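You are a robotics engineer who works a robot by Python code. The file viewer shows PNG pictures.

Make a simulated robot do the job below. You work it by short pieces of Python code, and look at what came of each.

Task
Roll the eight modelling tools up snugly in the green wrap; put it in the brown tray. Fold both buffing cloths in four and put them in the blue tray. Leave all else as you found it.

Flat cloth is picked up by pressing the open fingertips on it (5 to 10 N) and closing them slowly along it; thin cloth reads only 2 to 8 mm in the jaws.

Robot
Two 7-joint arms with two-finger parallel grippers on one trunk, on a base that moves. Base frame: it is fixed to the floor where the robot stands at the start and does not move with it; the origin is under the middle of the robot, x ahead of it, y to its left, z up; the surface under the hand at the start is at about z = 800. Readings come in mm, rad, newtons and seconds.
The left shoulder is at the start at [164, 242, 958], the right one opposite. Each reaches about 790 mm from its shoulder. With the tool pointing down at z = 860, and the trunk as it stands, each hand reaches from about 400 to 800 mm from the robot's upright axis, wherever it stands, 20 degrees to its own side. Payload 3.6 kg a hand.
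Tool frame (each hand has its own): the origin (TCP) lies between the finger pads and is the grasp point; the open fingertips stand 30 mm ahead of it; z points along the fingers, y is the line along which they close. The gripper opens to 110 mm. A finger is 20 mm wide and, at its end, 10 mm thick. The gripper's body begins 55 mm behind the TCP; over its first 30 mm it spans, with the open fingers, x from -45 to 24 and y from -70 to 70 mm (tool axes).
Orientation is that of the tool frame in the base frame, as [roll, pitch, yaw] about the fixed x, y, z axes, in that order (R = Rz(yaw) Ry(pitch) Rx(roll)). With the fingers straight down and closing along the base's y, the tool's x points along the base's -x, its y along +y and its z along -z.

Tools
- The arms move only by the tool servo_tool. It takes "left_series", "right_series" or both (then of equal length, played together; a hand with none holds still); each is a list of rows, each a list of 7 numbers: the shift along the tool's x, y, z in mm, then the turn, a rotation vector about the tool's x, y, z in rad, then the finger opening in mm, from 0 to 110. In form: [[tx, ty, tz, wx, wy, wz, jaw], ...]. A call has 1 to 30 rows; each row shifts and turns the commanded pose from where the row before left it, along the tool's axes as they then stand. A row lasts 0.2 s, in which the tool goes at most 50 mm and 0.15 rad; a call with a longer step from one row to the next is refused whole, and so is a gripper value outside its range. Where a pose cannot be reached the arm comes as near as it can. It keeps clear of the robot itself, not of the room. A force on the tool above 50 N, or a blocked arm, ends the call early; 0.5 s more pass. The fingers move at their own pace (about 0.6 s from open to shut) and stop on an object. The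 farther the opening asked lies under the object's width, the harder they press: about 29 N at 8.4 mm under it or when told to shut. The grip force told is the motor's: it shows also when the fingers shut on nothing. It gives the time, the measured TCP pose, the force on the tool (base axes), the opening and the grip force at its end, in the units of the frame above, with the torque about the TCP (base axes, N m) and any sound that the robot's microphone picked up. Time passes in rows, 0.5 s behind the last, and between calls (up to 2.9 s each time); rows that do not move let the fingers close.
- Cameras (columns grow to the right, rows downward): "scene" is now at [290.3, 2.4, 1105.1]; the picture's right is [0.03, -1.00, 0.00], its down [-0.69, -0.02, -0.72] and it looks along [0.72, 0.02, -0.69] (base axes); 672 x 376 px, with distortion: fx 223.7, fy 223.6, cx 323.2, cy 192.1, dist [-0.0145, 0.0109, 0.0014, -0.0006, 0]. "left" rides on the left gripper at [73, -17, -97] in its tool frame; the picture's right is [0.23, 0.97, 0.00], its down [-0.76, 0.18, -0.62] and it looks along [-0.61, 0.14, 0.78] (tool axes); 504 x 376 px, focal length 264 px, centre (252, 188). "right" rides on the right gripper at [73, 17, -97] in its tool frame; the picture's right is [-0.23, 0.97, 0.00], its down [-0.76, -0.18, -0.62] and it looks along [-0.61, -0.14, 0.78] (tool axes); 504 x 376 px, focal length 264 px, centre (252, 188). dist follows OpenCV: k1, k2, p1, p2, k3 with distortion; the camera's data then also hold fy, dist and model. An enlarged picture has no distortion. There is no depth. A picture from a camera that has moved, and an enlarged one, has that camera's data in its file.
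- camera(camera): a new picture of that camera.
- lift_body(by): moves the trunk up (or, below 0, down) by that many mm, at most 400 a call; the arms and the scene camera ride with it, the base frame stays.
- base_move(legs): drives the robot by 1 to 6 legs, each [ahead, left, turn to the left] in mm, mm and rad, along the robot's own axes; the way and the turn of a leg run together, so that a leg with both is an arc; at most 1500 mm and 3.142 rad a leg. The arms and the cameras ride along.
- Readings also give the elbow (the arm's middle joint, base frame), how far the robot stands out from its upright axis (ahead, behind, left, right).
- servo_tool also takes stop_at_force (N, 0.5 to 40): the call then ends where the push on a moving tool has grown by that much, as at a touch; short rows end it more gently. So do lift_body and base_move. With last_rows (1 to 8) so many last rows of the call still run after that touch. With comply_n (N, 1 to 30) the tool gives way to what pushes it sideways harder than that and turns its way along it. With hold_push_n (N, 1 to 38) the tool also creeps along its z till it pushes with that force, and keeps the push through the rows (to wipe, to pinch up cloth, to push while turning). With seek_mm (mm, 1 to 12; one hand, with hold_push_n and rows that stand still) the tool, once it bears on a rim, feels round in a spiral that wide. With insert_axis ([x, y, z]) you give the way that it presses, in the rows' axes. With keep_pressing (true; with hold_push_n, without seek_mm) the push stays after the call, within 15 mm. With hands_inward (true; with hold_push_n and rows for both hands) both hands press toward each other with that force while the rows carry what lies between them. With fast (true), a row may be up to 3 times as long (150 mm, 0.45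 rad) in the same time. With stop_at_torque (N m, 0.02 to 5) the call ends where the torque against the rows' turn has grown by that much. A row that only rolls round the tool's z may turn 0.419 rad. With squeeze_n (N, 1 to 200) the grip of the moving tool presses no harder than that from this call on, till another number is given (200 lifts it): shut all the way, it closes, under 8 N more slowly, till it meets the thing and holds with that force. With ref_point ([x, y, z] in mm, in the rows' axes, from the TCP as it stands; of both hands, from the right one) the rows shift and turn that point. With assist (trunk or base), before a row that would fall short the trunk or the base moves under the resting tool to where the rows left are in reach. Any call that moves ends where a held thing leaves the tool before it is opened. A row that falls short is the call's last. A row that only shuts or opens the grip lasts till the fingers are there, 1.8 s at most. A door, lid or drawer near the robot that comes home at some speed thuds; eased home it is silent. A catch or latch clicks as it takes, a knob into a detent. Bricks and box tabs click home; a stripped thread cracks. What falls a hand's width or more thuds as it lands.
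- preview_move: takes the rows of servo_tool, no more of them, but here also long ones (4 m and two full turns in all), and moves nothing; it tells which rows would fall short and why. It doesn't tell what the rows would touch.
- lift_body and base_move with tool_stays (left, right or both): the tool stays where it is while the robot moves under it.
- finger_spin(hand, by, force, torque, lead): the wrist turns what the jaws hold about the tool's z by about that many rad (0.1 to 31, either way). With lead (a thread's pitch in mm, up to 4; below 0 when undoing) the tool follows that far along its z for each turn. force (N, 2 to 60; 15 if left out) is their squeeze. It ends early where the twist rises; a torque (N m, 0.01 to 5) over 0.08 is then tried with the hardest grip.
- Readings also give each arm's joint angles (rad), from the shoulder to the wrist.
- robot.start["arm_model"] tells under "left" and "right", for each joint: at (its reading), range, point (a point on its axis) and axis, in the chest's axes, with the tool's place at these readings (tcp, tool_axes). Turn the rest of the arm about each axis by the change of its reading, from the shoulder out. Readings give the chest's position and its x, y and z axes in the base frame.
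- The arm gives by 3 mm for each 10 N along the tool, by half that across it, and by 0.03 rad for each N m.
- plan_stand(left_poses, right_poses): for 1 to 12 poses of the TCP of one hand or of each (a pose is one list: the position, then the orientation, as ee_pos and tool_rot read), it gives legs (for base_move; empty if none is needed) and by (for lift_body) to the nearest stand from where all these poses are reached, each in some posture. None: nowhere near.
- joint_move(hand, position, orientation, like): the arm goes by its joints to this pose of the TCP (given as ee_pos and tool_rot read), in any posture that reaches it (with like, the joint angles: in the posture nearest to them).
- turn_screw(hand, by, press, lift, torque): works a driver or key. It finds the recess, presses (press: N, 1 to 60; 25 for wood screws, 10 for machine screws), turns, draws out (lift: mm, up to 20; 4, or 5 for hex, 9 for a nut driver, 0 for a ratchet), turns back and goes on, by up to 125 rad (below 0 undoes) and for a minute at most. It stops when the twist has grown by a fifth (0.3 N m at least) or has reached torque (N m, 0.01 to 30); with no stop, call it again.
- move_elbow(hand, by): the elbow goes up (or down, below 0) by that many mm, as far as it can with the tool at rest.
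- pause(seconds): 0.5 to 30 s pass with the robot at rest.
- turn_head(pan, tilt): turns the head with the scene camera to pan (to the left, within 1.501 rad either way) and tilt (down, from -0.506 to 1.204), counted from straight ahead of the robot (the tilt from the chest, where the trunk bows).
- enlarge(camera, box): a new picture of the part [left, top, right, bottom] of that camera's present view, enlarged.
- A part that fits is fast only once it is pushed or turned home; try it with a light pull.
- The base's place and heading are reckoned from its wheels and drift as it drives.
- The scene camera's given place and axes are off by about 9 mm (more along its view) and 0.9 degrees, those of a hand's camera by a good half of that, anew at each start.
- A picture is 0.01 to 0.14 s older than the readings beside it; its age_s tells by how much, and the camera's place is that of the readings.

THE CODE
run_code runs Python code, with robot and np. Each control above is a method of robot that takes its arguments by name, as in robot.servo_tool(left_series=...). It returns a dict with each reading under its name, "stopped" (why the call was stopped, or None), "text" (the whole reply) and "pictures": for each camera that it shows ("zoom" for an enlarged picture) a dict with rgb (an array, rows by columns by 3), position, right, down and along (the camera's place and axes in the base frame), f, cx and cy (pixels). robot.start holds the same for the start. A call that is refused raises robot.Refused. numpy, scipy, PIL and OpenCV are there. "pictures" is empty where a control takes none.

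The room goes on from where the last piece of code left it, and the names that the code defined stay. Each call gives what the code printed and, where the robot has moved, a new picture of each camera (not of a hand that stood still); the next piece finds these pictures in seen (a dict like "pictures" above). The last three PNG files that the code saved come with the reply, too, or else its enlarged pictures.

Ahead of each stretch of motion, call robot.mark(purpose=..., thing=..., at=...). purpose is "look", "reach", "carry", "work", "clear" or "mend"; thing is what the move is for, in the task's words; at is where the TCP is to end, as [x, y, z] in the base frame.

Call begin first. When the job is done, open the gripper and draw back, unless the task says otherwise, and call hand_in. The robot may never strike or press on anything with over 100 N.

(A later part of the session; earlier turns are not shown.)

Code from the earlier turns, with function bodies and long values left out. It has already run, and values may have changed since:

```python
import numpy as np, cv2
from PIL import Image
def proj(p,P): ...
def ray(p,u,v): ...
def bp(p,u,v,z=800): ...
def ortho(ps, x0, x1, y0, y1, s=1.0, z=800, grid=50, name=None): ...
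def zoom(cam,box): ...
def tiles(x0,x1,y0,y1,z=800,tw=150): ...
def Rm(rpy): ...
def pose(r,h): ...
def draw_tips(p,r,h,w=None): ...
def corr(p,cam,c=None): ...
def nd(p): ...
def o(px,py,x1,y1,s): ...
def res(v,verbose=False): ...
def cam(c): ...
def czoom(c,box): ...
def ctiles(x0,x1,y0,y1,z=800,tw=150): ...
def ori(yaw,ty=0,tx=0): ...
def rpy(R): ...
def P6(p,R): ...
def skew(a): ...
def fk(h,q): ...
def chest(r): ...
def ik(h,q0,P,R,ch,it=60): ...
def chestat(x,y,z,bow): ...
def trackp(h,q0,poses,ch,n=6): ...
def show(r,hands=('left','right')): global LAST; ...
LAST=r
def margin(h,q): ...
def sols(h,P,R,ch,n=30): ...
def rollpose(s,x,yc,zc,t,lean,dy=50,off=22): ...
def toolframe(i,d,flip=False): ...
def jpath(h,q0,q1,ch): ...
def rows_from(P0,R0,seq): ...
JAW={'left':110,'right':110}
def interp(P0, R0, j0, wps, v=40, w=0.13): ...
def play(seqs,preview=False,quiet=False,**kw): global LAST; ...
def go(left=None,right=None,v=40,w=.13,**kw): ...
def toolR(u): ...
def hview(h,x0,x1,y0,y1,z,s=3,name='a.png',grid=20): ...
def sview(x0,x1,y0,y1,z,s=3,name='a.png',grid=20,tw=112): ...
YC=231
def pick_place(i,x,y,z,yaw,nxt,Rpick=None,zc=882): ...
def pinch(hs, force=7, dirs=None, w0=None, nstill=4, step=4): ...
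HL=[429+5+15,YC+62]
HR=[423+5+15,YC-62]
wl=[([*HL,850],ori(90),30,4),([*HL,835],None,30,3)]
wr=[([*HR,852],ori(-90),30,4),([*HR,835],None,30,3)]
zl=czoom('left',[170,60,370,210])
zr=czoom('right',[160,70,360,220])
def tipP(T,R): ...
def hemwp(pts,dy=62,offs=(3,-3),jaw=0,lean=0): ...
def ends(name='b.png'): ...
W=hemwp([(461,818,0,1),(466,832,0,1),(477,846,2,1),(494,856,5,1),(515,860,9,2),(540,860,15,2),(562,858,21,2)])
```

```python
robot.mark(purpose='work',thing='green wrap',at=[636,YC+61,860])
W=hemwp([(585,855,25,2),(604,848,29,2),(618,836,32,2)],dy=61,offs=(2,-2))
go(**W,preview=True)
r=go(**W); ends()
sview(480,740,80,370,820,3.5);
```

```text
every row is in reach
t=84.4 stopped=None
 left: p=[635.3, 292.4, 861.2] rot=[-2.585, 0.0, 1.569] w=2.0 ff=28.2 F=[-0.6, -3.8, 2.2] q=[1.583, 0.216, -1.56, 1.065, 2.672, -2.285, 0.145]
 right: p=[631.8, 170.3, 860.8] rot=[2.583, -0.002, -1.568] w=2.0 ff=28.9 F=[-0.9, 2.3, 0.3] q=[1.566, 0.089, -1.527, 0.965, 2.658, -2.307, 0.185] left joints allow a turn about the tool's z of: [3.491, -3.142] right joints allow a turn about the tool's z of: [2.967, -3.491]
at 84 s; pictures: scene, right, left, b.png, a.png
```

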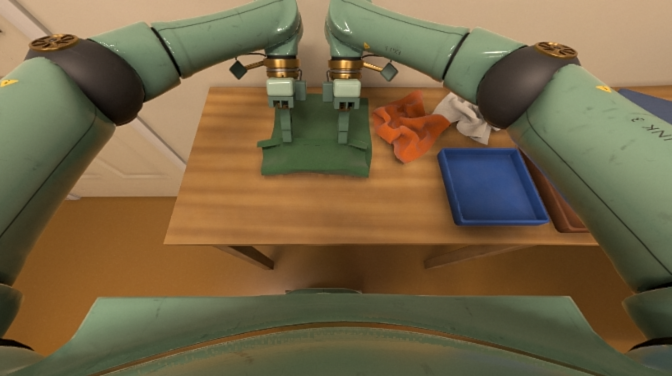

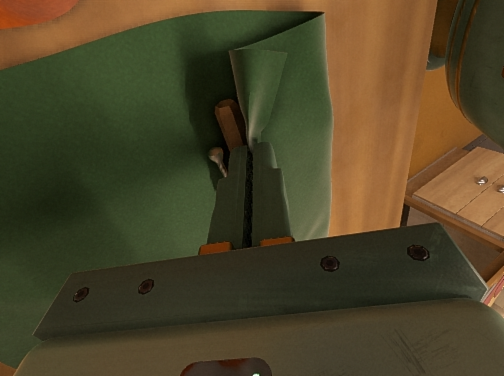

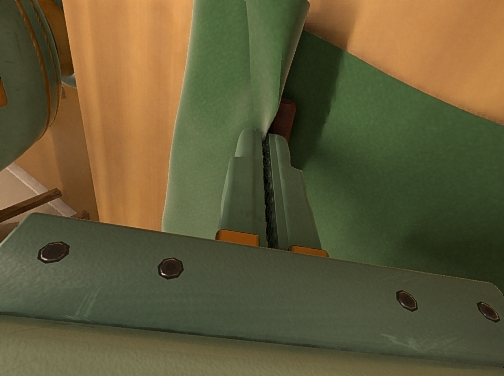

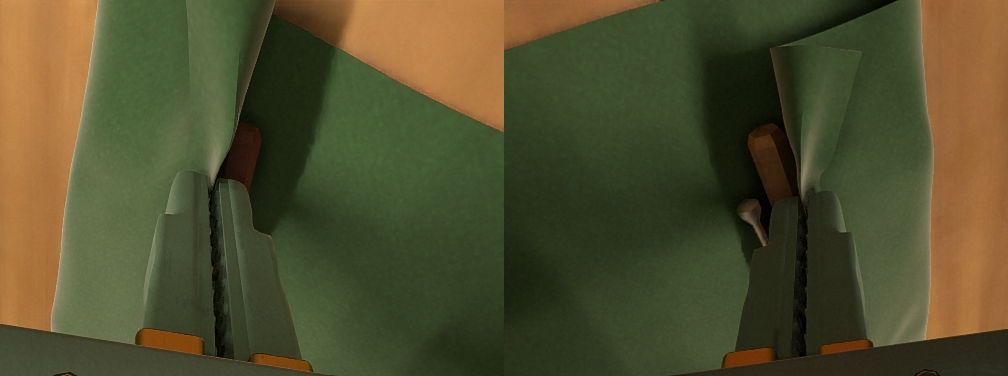

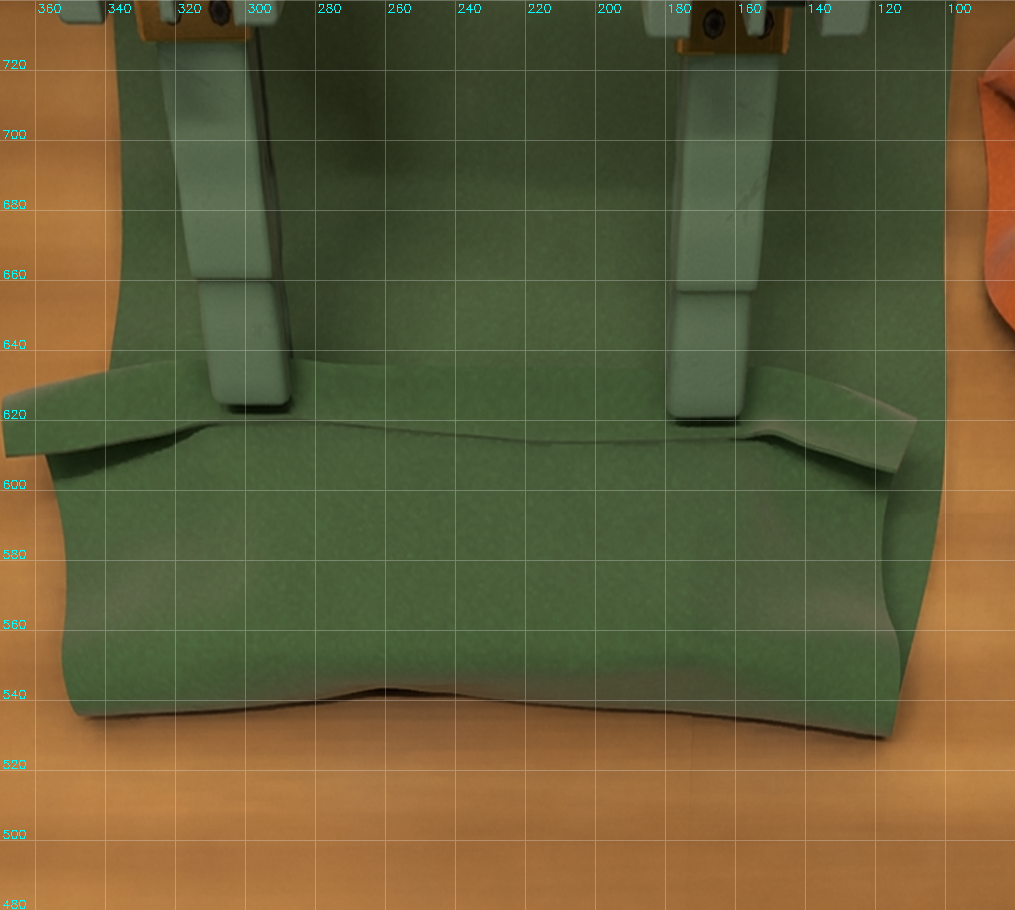

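```python
pr_=cam('right'); pl_=cam('left')
for z in (811,820,828):
    print(z,'tan butt',bp(pr_,224,104,z),'ball',bp(pr_,214,153,z),'red butt',bp(pl_,287,103,z))
zl=czoom('left',[220,60,340,150]); zr=czoom('right',[170,80,290,170])
Image.fromarray(np.hstack([zl['rgb'],zr['rgb']])).save('b.png')
a=hview('left',520,720,230,380,811,3,None); b=hview('right',520,720,80,230,811,3,None)
Image.fromarray(np.hstack([a,b])).save('a.png')
```

```text
811 tan butt [615.393 140.734 811.   ] ball [631.417 166.987 811.   ] red butt [616.424 311.219 811.   ]
820 tan butt [618.824 137.498 820.   ] ball [633.863 162.138 820.   ] red butt [619.625 314.316 820.   ]
828 tan butt [621.874 134.621 828.   ] ball [636.038 157.827 828.   ] red butt [622.469 317.069 828.   ]
at 84 s; pictures: b.png, a.png
```

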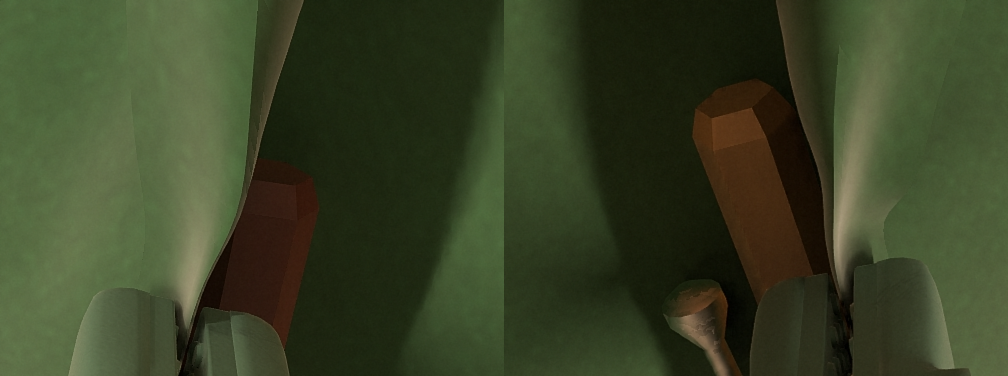

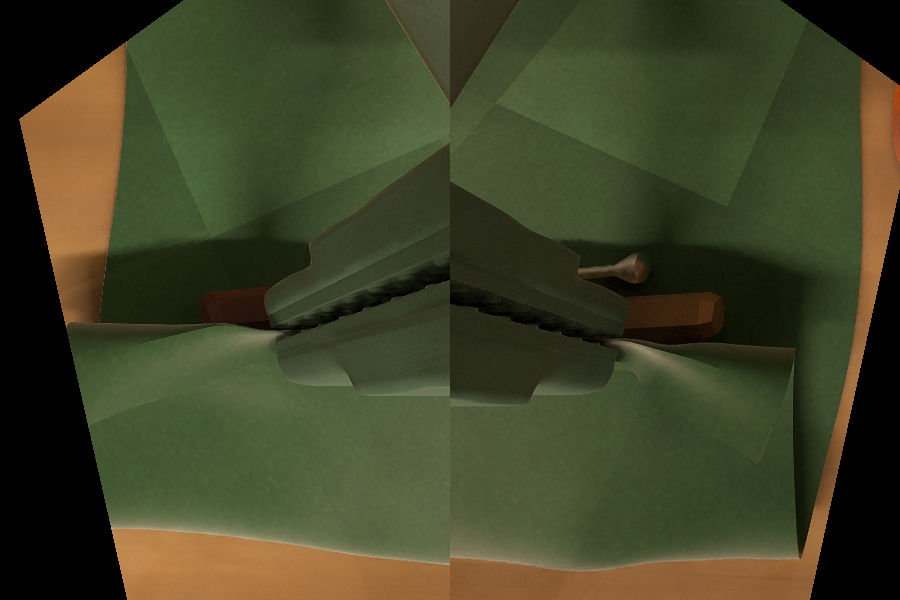

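```python
robot.mark(purpose='work',thing='green wrap',at=[610,YC+58,885])
W1=hemwp([(623,830,32,1)],dy=60,offs=(2,-2))
W2=hemwp([(630,831,32,2)],dy=60,offs=(2,-2),jaw=16)
W3=hemwp([(642,834,30,2)],dy=60,offs=(2,-2),jaw=30)
W4=hemwp([(640,856,24,2)],dy=60,offs=(2,-2),jaw=50)
W5=hemwp([(596,862,0,4)],dy=58,offs=(2,-2),jaw=110)
r=go(**{h:W1[h]+W2[h]+W3[h]+W4[h]+W5[h] for h in W1}); ends()
sview(480,740,80,370,820,3.5);
```

```text
t=87.1 stopped=None
 left: p=[598.3, 288.9, 892.7] rot=[-3.142, -0.003, 1.573] w=110.0 ff=0.1 F=[0.3, -0.1, -0.1] q=[1.602, 0.461, -1.482, 1.833, 2.073, -1.988, 0.449]
 right: p=[594.1, 172.8, 892.0] rot=[-3.14, 0.004, -1.571] w=109.6 ff=0.2 F=[-0.3, 0.1, 0.3] q=[1.613, 0.339, -1.499, 1.768, 2.063, -1.97, 0.494] left joints allow a turn about the tool's z of: [3.84, -3.316] right joints allow a turn about the tool's z of: [3.316, -3.84]
at 87 s; pictures: scene, right, left, b.png, a.png
```

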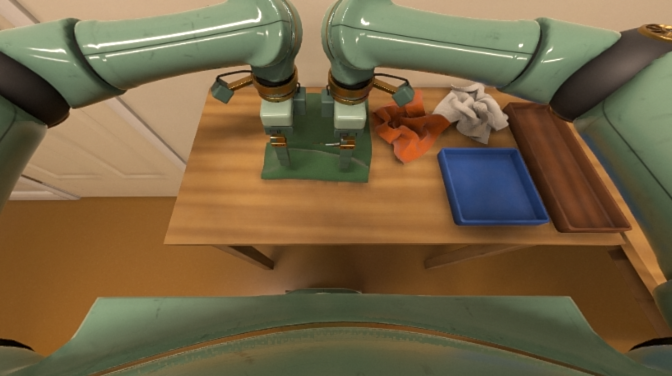

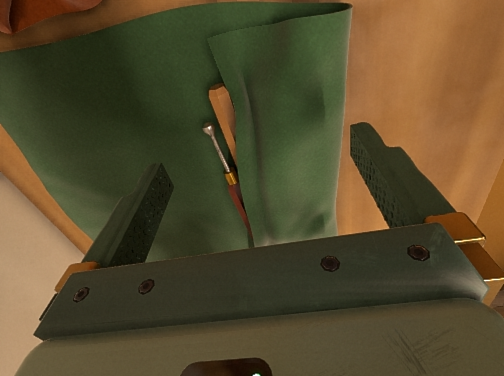

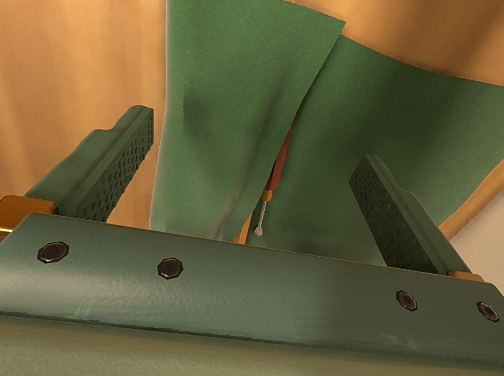

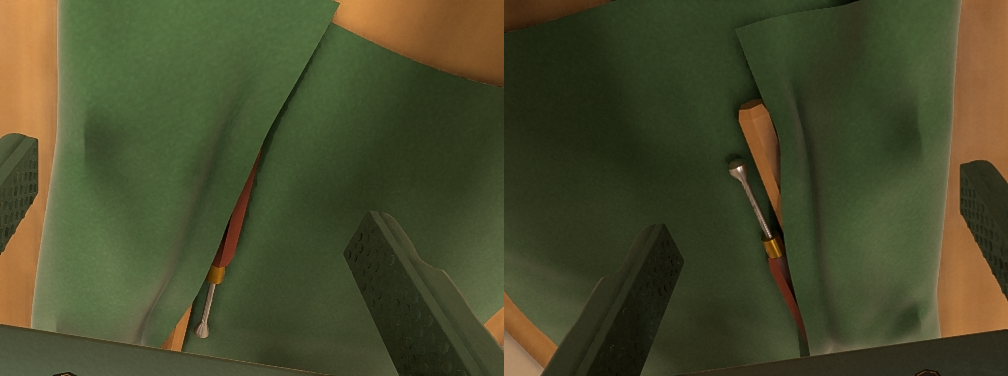

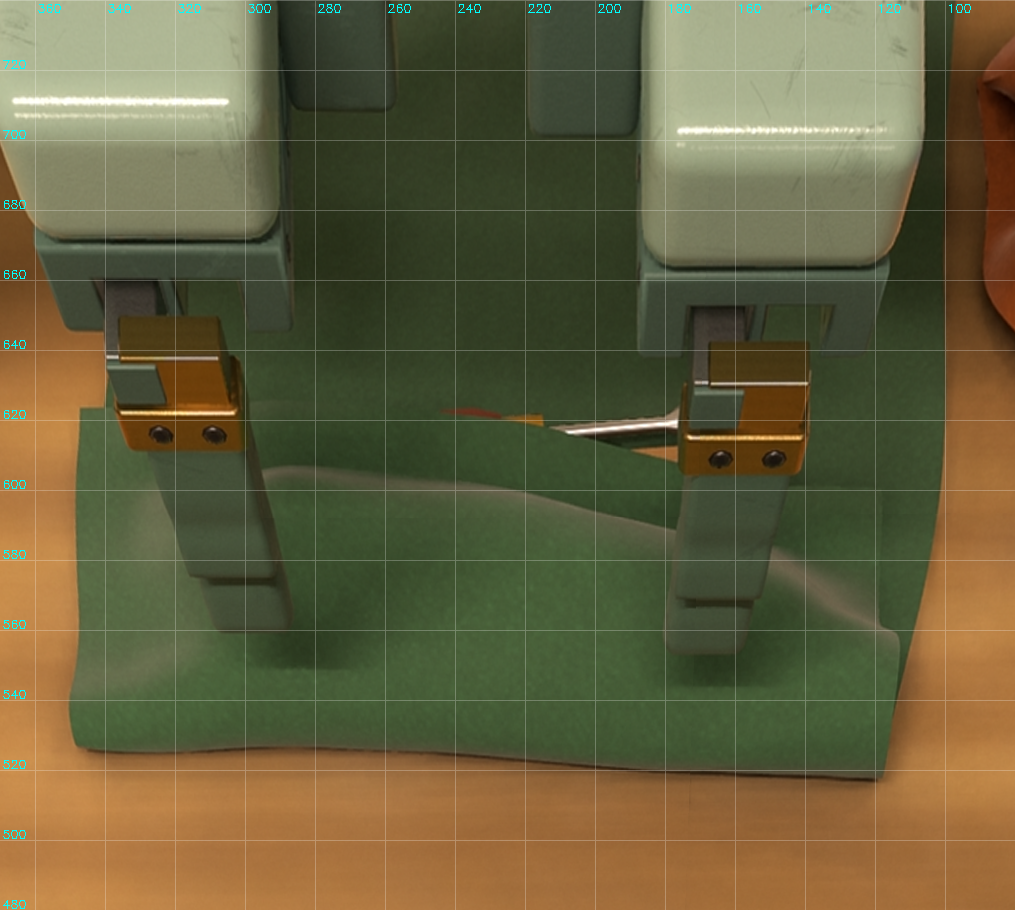

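```python
hview('left',490,680,120,380,812,3.5,'a.png'); hview('right',490,680,80,340,812,3.5,'b.png')
zl=czoom('left',[140,0,380,180]); zr=czoom('right',[160,0,400,180])
Image.fromarray(np.hstack([zl['rgb'],zr['rgb']])).save('c.png')
```

```text
at 87 s; pictures: a.png, b.png, c.png
```

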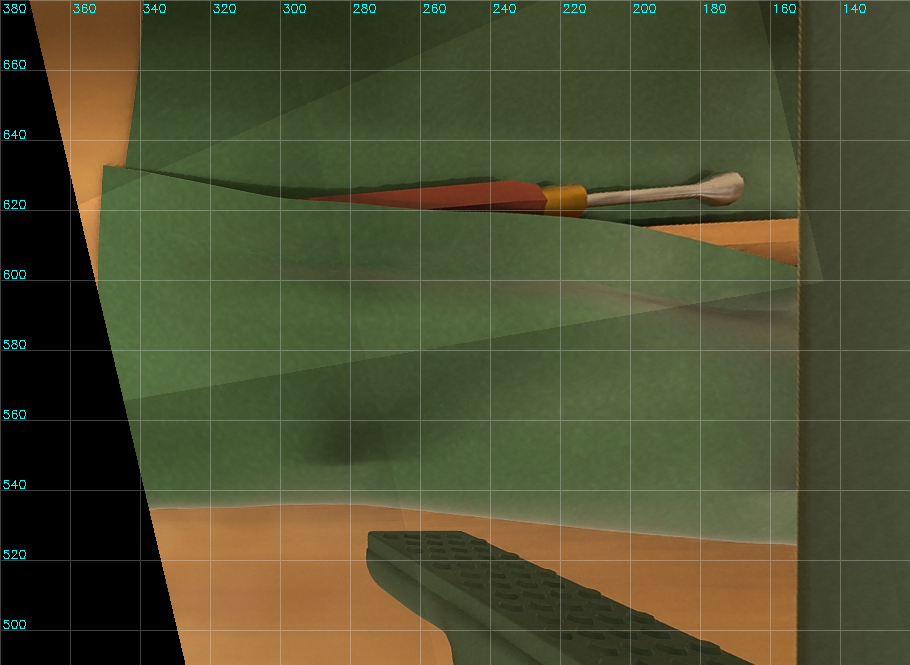

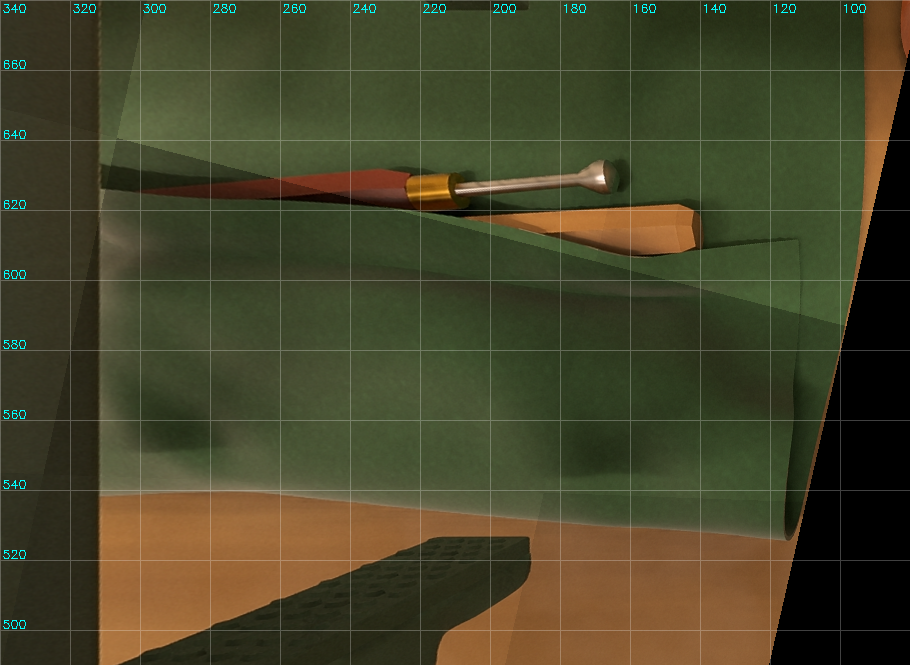

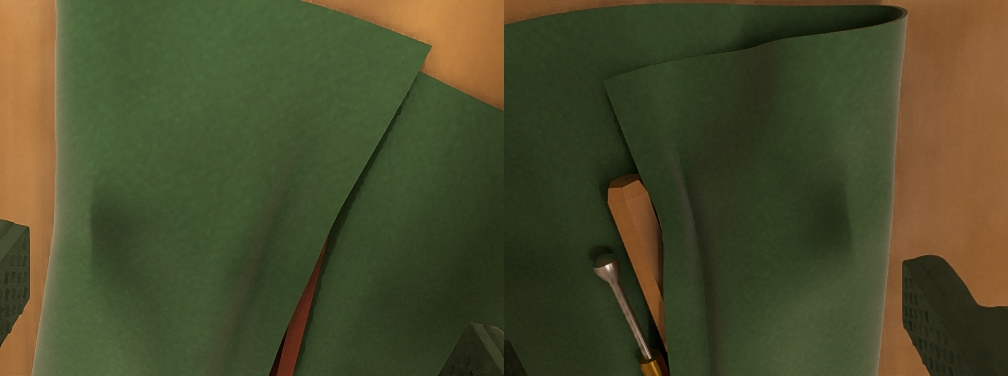

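```python
def two(pts,dy=57,offs=(0,0),yc=None,lean=0):
    # pts: (rear tip x,z, front tip x,z, rows[,jaw]) inner fingertip corners
    yc=YC if yc is None else yc; W={}
    for h,s,o_ in(('left',1,offs[0]),('right',-1,offs[1])):
        l=[]
        for p in pts:
            rx,rz,fx,fz,n=p[:5]; t=np.degrees(np.arctan2(rz-fz,fx-rx)); R=ori(90*s,t,-lean*s)
            l.append((tipP([(rx+fx)/2+o_,yc+s*dy,(rz+fz)/2+(.7 if s>0 else -.7)],R),R,min(110,np.hypot(fx-rx,fz-rz)) if len(p)<6 else p[5],n))
        W[h]=l
    return W
YC=230
robot.mark(purpose='work',thing='green wrap',at=[587,YC+56,842])
W=two([(516,826,624,846,2),(518,808,626,828,2),(531,805,641,805.5,3),(546,808,632,805.5,3),(552,818,622,806.5,3),(552,818,622,806.5,1)],dy=55,offs=(1,-1))
go(**W,preview=True)
r=go(**W,squeeze_n=8); ends()
sview(480,740,80,370,820,3.5);
```

```text
every row is in reach
t=91.1 stopped=None
 left: p=[592.6, 285.1, 842.4] rot=[-2.978, 0.0, 1.566] w=73.6 ff=1.1 F=[0.3, -0.6, 1.1] q=[1.508, 0.414, -1.513, 1.679, 2.108, -1.948, 0.321]
 right: p=[590.4, 174.3, 841.7] rot=[2.976, -0.002, -1.571] w=71.6 ff=0.4 F=[0.1, 0.2, 0.6] q=[1.506, 0.295, -1.511, 1.602, 2.107, -1.957, 0.368] left joints allow a turn about the tool's z of: [3.84, -3.316] right joints allow a turn about the tool's z of: [3.316, -3.84]
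at 91 s; pictures: scene, right, left, b.png, a.png
```

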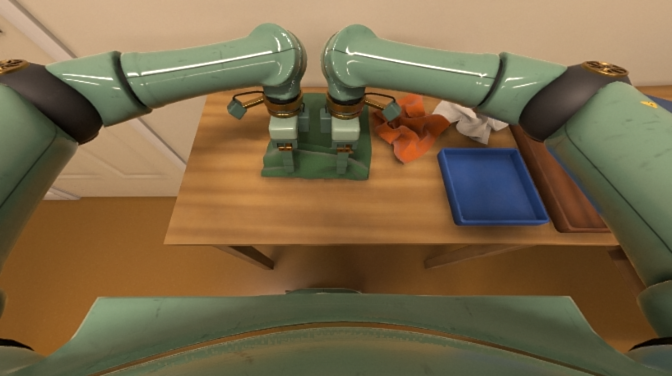

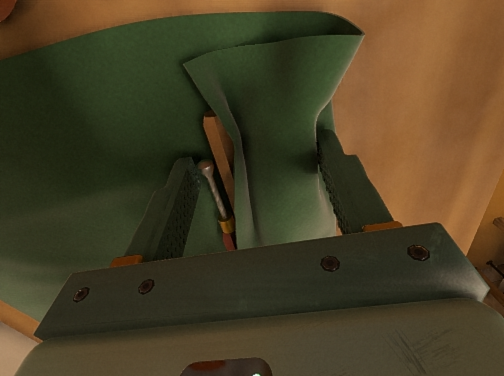

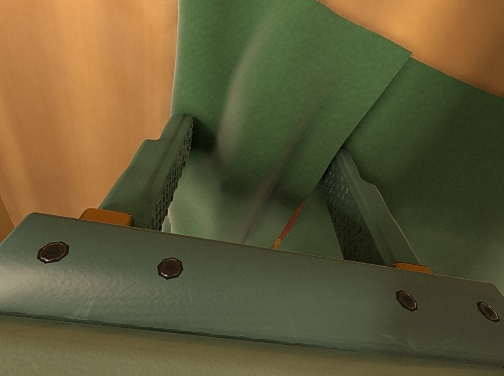

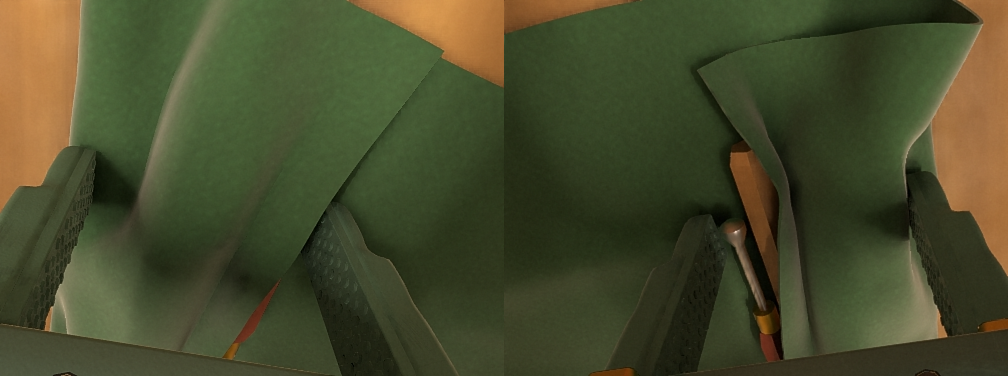

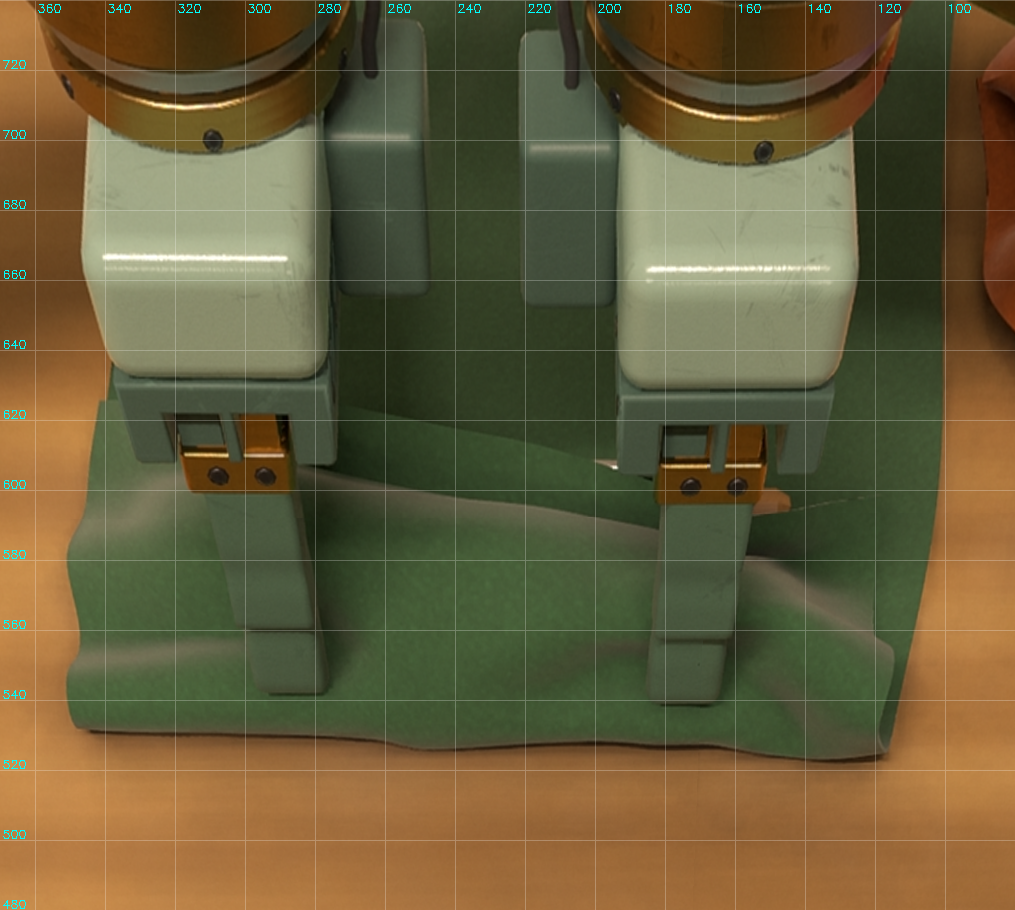

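```python
def centre(pts,dy=55,offs=(0,0),yc=None,lean=0):
    # pts: (x,z of the point between the fingertips, tilt, jaw, rows)
    yc=YC if yc is None else yc
    return {h:[(tipP([x+o_,yc+s*dy,z+.7*s],ori(90*s,t,-lean*s)),ori(90*s,t,-lean*s),j,n) for x,z,t,j,n in pts] for h,s,o_ in(('left',1,offs[0]),('right',-1,offs[1]))}
robot.mark(purpose='work',thing='green wrap',at=[595,YC+55,846])
W=centre([(586,813,11,60,2),(585,815,15,50,2),(584,818,21,40,3),(584,818,21,36,2)],offs=(1,-1))
r=go(**W,squeeze_n=10); ends()
sview(480,740,80,370,820,3.5);
```

```text
t=94.7 stopped=None
 left: p=[596.0, 285.2, 846.7] rot=[-2.77, 0.0, 1.572] w=36.0 ff=0.5 F=[0.1, -1.2, 2.6] q=[1.536, 0.356, -1.534, 1.478, 2.367, -2.04, 0.246]
 right: p=[593.8, 174.6, 845.4] rot=[2.772, -0.002, -1.571] w=36.4 ff=2.0 F=[0.6, 0.4, 1.0] q=[1.524, 0.237, -1.522, 1.398, 2.356, -2.049, 0.283] left joints allow a turn about the tool's z of: [3.665, -3.316] right joints allow a turn about the tool's z of: [3.316, -3.84]
at 96 s; pictures: scene, right, left, b.png, a.png
```

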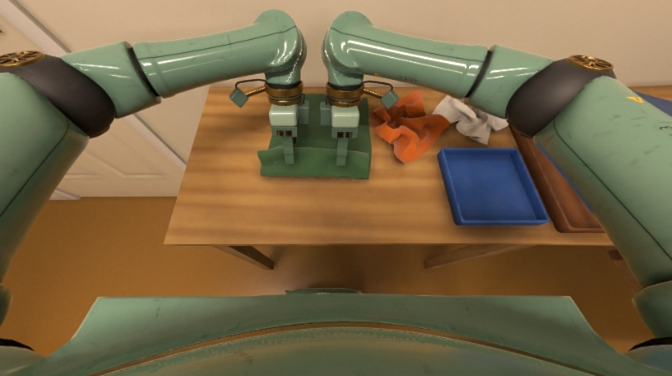

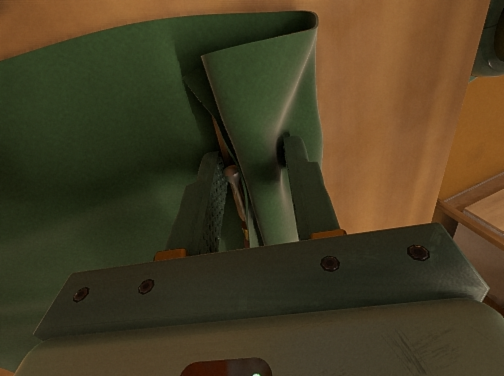

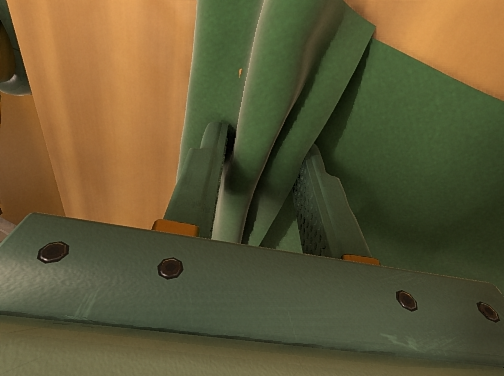

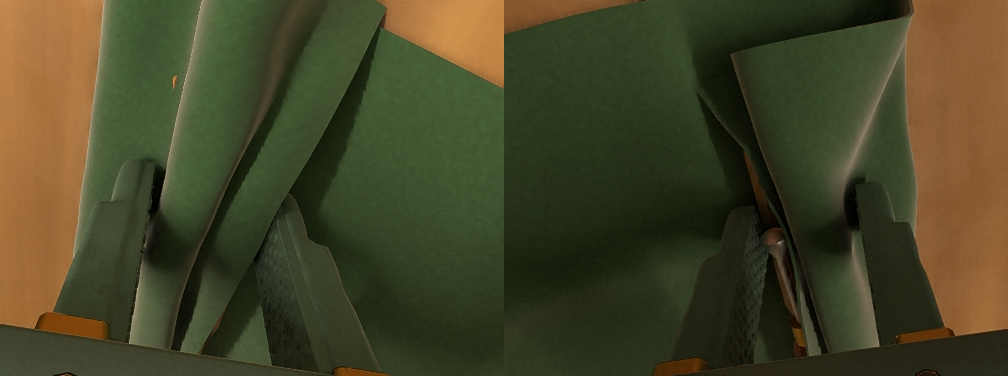

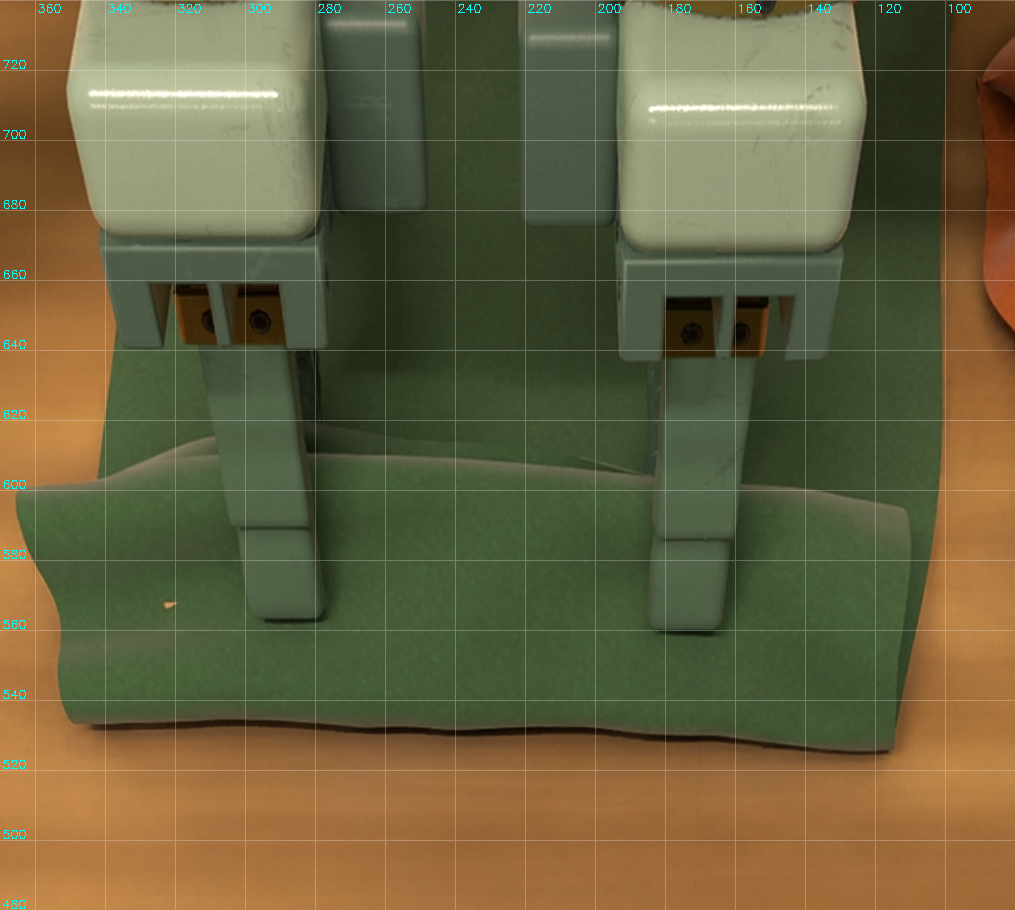

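```python
zl=czoom('left',[160,0,400,180]); zr=czoom('right',[140,0,380,180]); zl2=czoom('left',[180,110,360,245]); zr2=czoom('right',[160,110,340,245])
Image.fromarray(np.vstack([np.hstack([zl['rgb'],zr['rgb']]),np.hstack([zl2['rgb'],zr2['rgb']])])).save('c.png')
z=czoom('scene',[250,120,385,196]); Image.fromarray(z['rgb']).resize((1344,756),Image.BICUBIC).save('a.png')
```

```text
at 100 s; pictures: c.png, a.png
```

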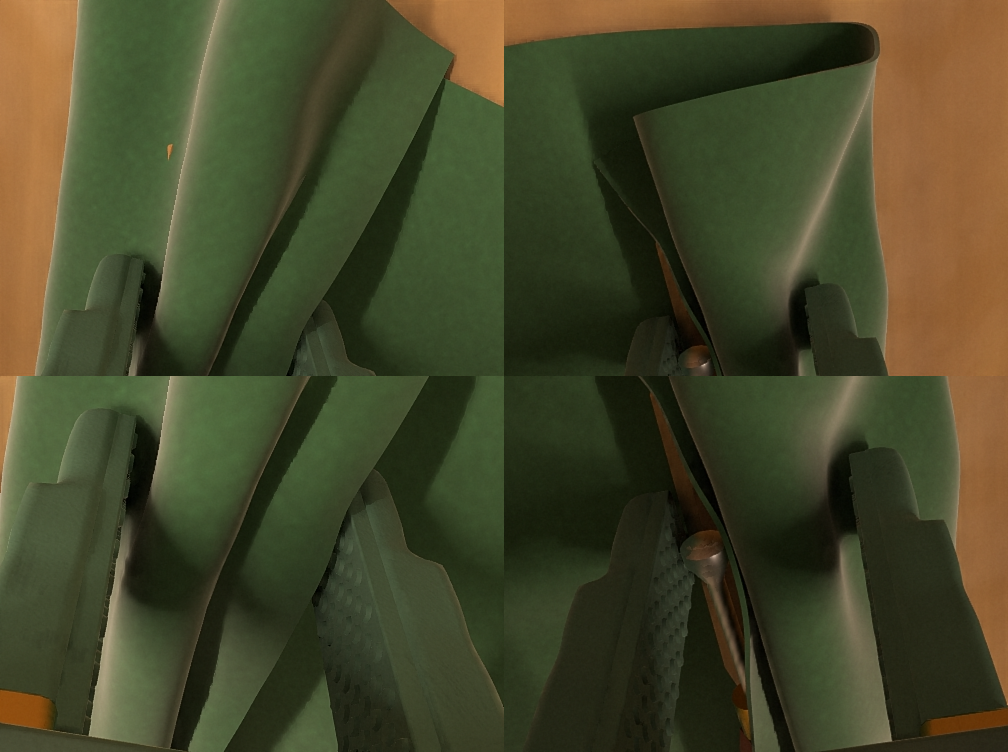

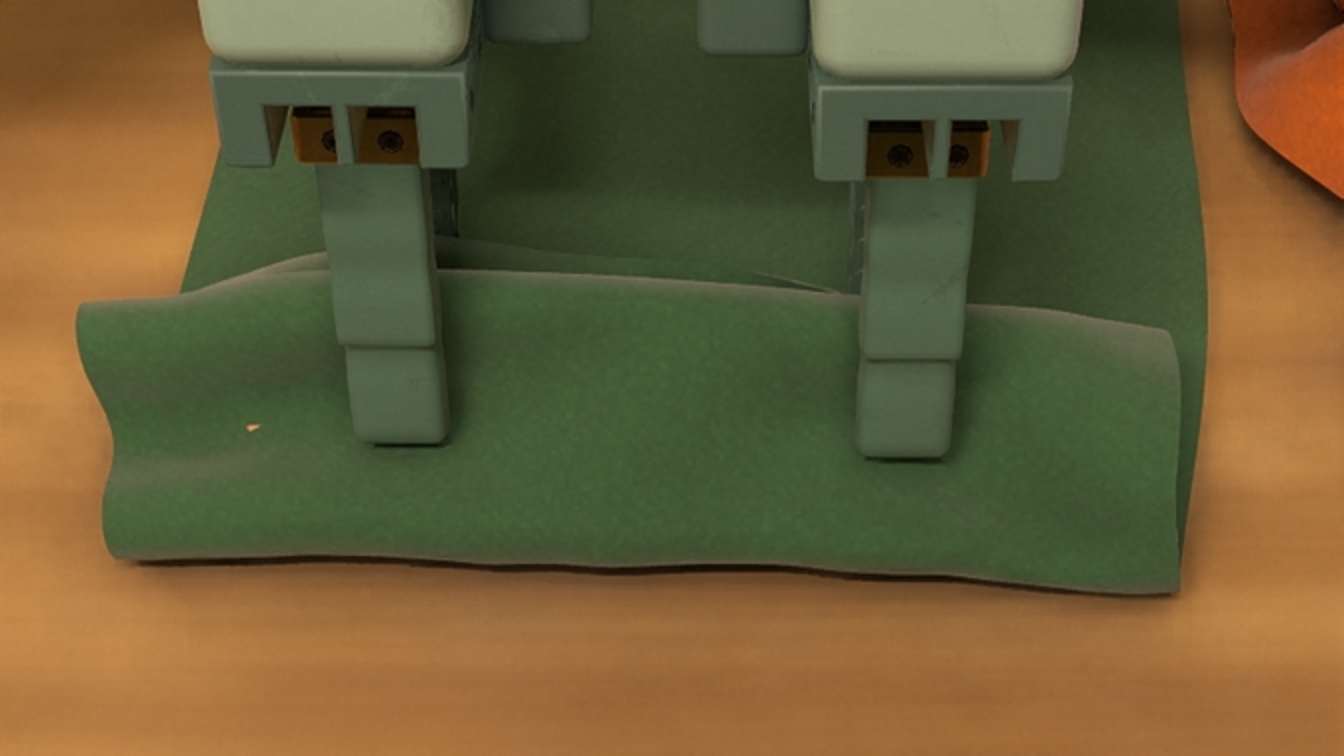

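```python
z=czoom('scene',[60,170,180,237]); Image.fromarray(z['rgb']).save('a.png'); zw=z
g=z['rgb'].astype(int)
for u in (150,300,450):
    col=g[:,u,2]; v=np.argmin(np.diff(cv2.GaussianBlur(col.astype(np.float32)[:,None],(1,5),0)[:,0])); print(u,v,bp(z,u,v+.5,0))
sview(640,860,70,370,803,3.5,'b.png');
```

```text
150 149 [ 837.822 1636.474    0.   ]
300 149 [ 838.275 1475.6      0.   ]
450 148 [ 839.907 1314.845    0.   ]
at 103 s; pictures: a.png, b.png
```

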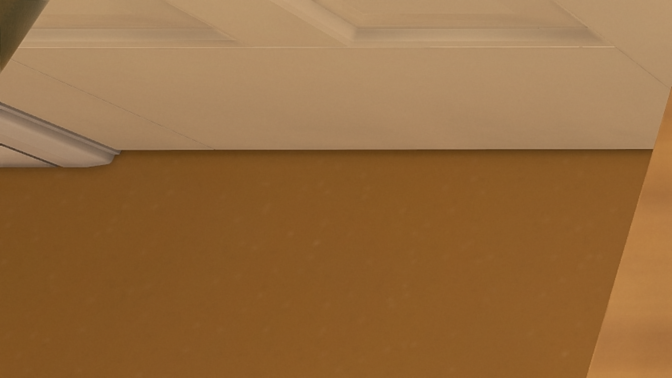

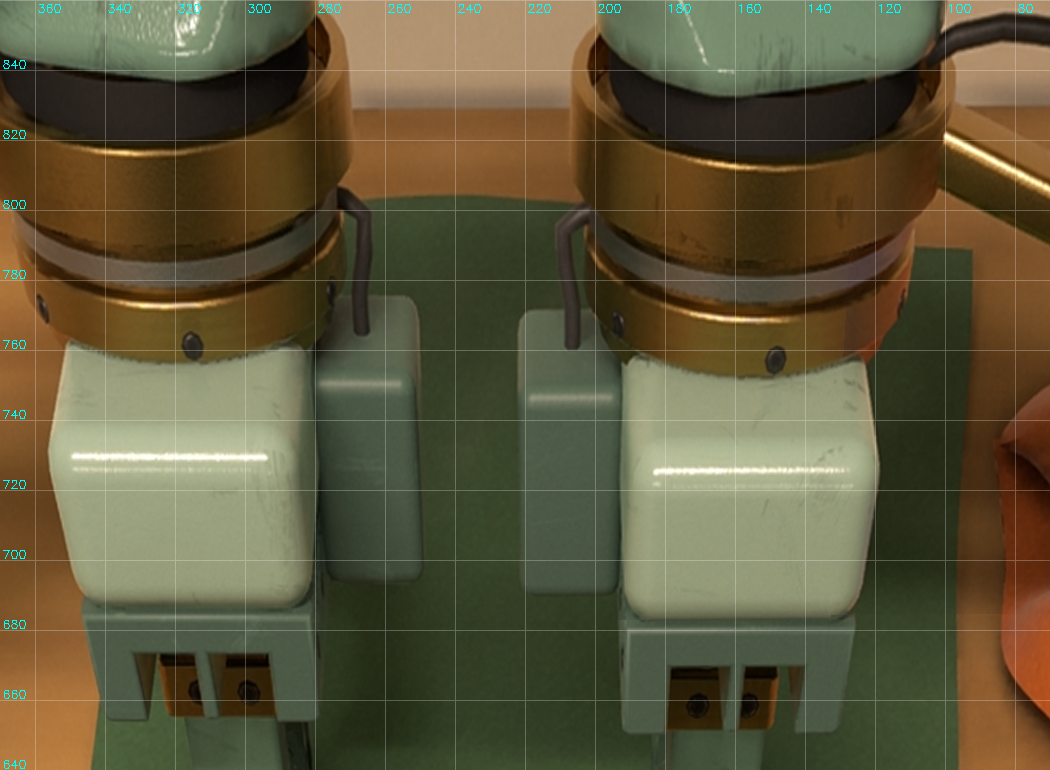

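```python
FL=[772,220+62]; FR=[765,220-62]
robot.mark(purpose='reach',thing='green wrap',at=[*FL,833])
W=centre([(590,821,21,50,2),(598,846,16,56,2),(620,866,10,50,2)],offs=(1,-1))
W['left']+=[([FL[0]-25,FL[1],878],ori(90,0),30,4),([*FL,850],ori(90),30,2)]
W['right']+=[([FR[0]-25,FR[1],878],ori(-90,0),30,4),([*FR,850],ori(-90),30,2)]
go(**W,preview=True)
Wp={'left':W['left']+[([*FL,830],None,30,1)],'right':W['right']+[([*FR,830],None,30,1)]}
go(**Wp,preview=True)
for h in Wp: print(trackp(h,LAST[h+'_joint angles'],[(w[0],ori(90 if h=='left' else -90)) for w in Wp[h][-2:]],chest(LAST))[-1])
```

```text
every row is in reach
every row is in reach
(array([ 1.508,  0.021, -1.307,  0.678,  1.781, -1.835, -0.36 ]), np.float64(0.010565490846134699), np.float64(4.333570024485452e-05))
(array([ 1.506, -0.02 , -1.311,  0.673,  1.776, -1.837, -0.326]), np.float64(0.012904135293316963), np.float64(4.854395120042702e-05))
at 104 s; pictures: scene
```

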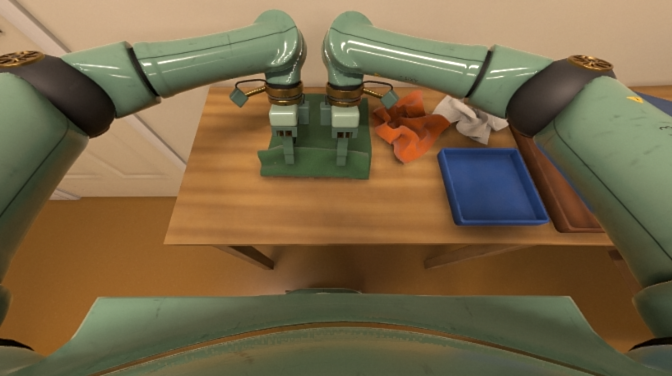

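```python
for h in W: W[h]=W[h][:-1]
W['left'][-1]=([FL[0]-20,FL[1],866],ori(90),30,4); W['right'][-1]=([FR[0]-20,FR[1],866],ori(-90),30,4)
r=go(**W)
hview('left',700,880,200,370,803,3.5,'b.png'); hview('right',700,880,70,240,803,3.5,'c.png')
sview(480,740,80,370,820,3.5);
```

```text
t=107.4 stopped=None
 left: p=[751.8, 282.5, 866.7] rot=[3.136, -0.002, 1.576] w=29.0 ff=0.1 F=[-0.1, 0.0, 0.1] q=[1.56, 0.145, -1.365, 0.963, 1.916, -1.93, -0.147]
 right: p=[745.6, 158.8, 865.5] rot=[-3.138, 0.0, -1.571] w=29.2 ff=0.0 F=[-0.5, -0.1, 0.3] q=[1.567, 0.098, -1.384, 0.946, 1.918, -1.918, -0.126] left joints allow a turn about the tool's z of: [2.793, -3.316] right joints allow a turn about the tool's z of: [3.491, -2.793]
at 107 s; pictures: scene, right, left, b.png, c.png, a.png
```

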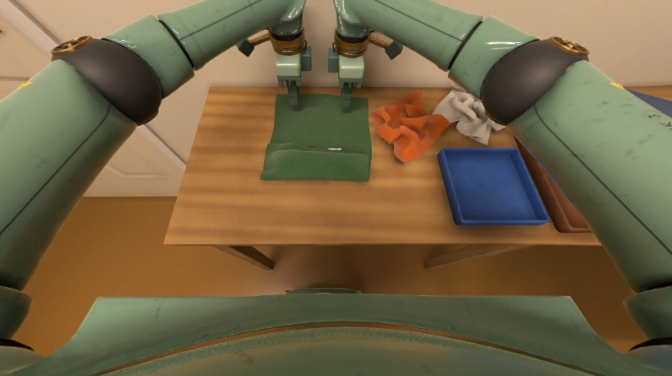

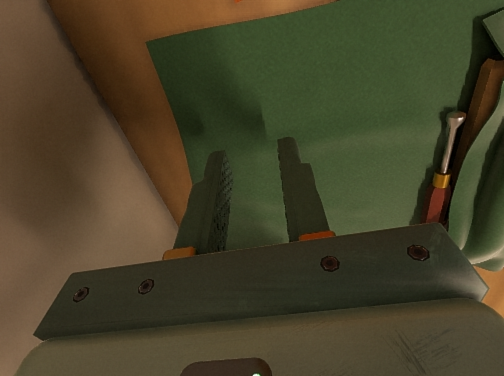

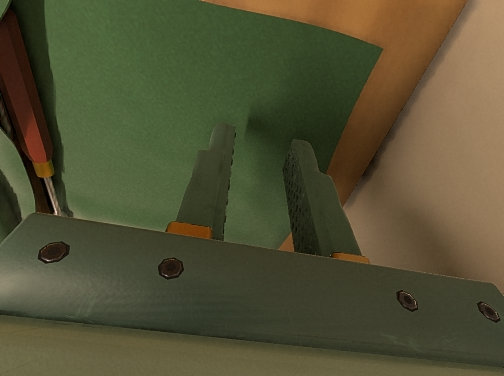

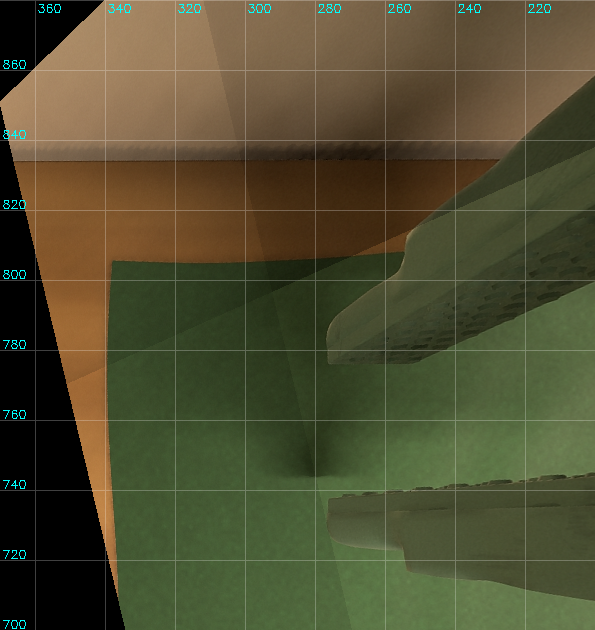

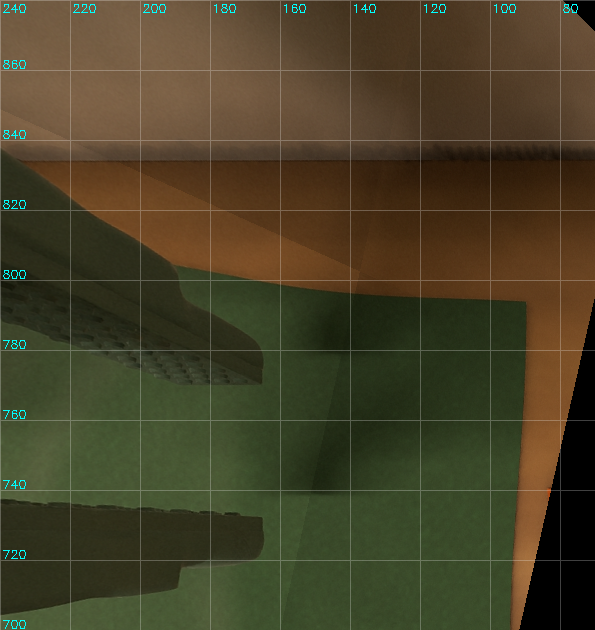

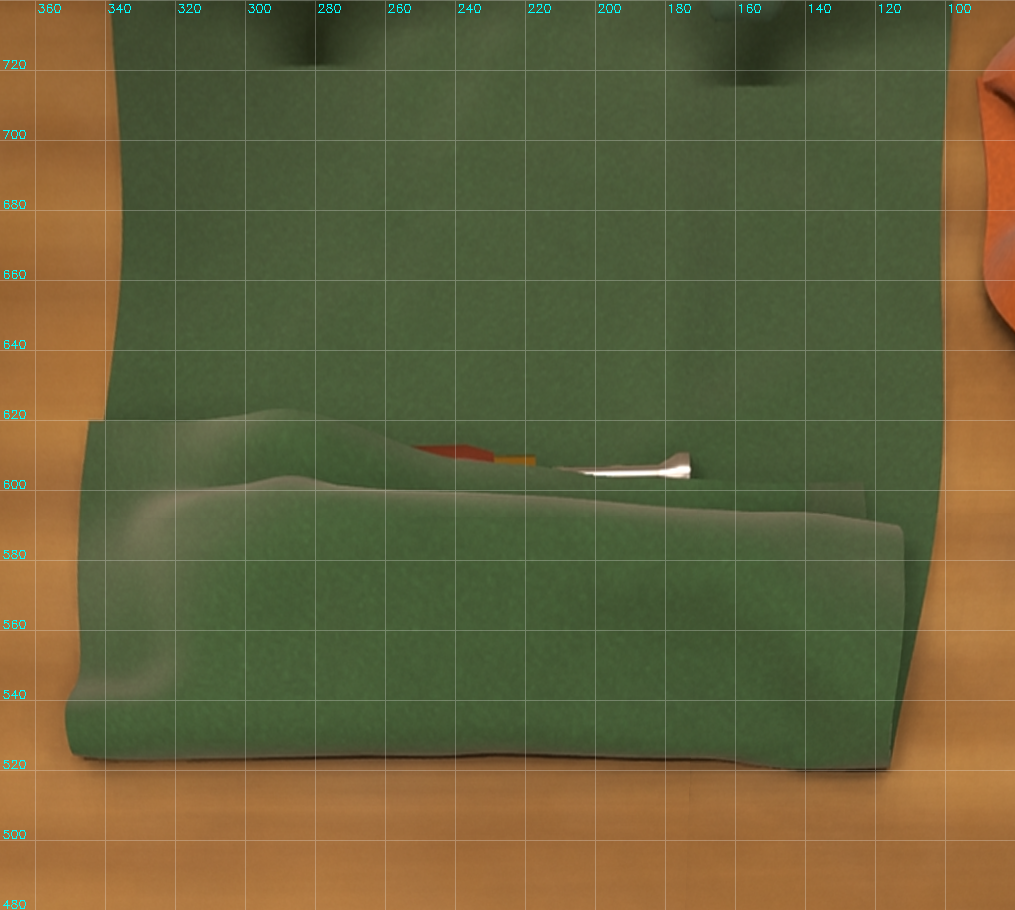

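```python
FL=[776,277]; FR=[771,153]
robot.mark(purpose='reach',thing='green wrap',at=[*FL,833])
r=go(left=[([FL[0]-2,FL[1],846],ori(90),30,2),([*FL,835],None,30,2)],right=[([FR[0]-2,FR[1],845],ori(-90),30,2),([*FR,834],None,30,2)],stop_at_force=4)
if not r['stopped']:
    robot.mark(purpose='work',thing='green wrap',at=[FL[0]-13,FL[1],832])
    r=pinch(['left','right'],7,dirs={'left':[-1,0,0],'right':[-1,0,0]})
    ends()
```

```text
t=109.9 stopped=None
 left: p=[776.1, 276.2, 834.3] rot=[3.141, 0.0, 1.566] w=29.0 ff=0.1 F=[0.0, -0.2, 0.3] q=[1.536, -0.01, -1.344, 0.623, 1.815, -1.817, -0.387]
 right: p=[770.9, 152.4, 833.6] rot=[-3.14, 0.0, -1.571] w=29.2 ff=0.1 F=[-0.4, 0.5, 0.4] q=[1.536, -0.014, -1.361, 0.651, 1.822, -1.815, -0.353] left joints allow a turn about the tool's z of: [2.618, -3.491] right joints allow a turn about the tool's z of: [3.316, -2.618]
t=113.5 stopped=None
 left: p=[763.6, 276.3, 832.5] rot=[-3.141, 0.002, 1.571] w=2.2 ff=9.8 F=[0.8, -1.0, 6.4] q=[1.515, 0.054, -1.349, 0.77, 1.822, -1.84, -0.293]
 right: p=[758.1, 152.6, 831.3] rot=[-3.14, 0.002, -1.571] w=2.2 ff=10.2 F=[1.3, 0.7, 5.4] q=[1.515, 0.042, -1.367, 0.787, 1.827, -1.833, -0.269] left joints allow a turn about the tool's z of: [2.618, -3.316] right joints allow a turn about the tool's z of: [3.316, -2.618]
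at 114 s; pictures: scene, right, left, b.png
```

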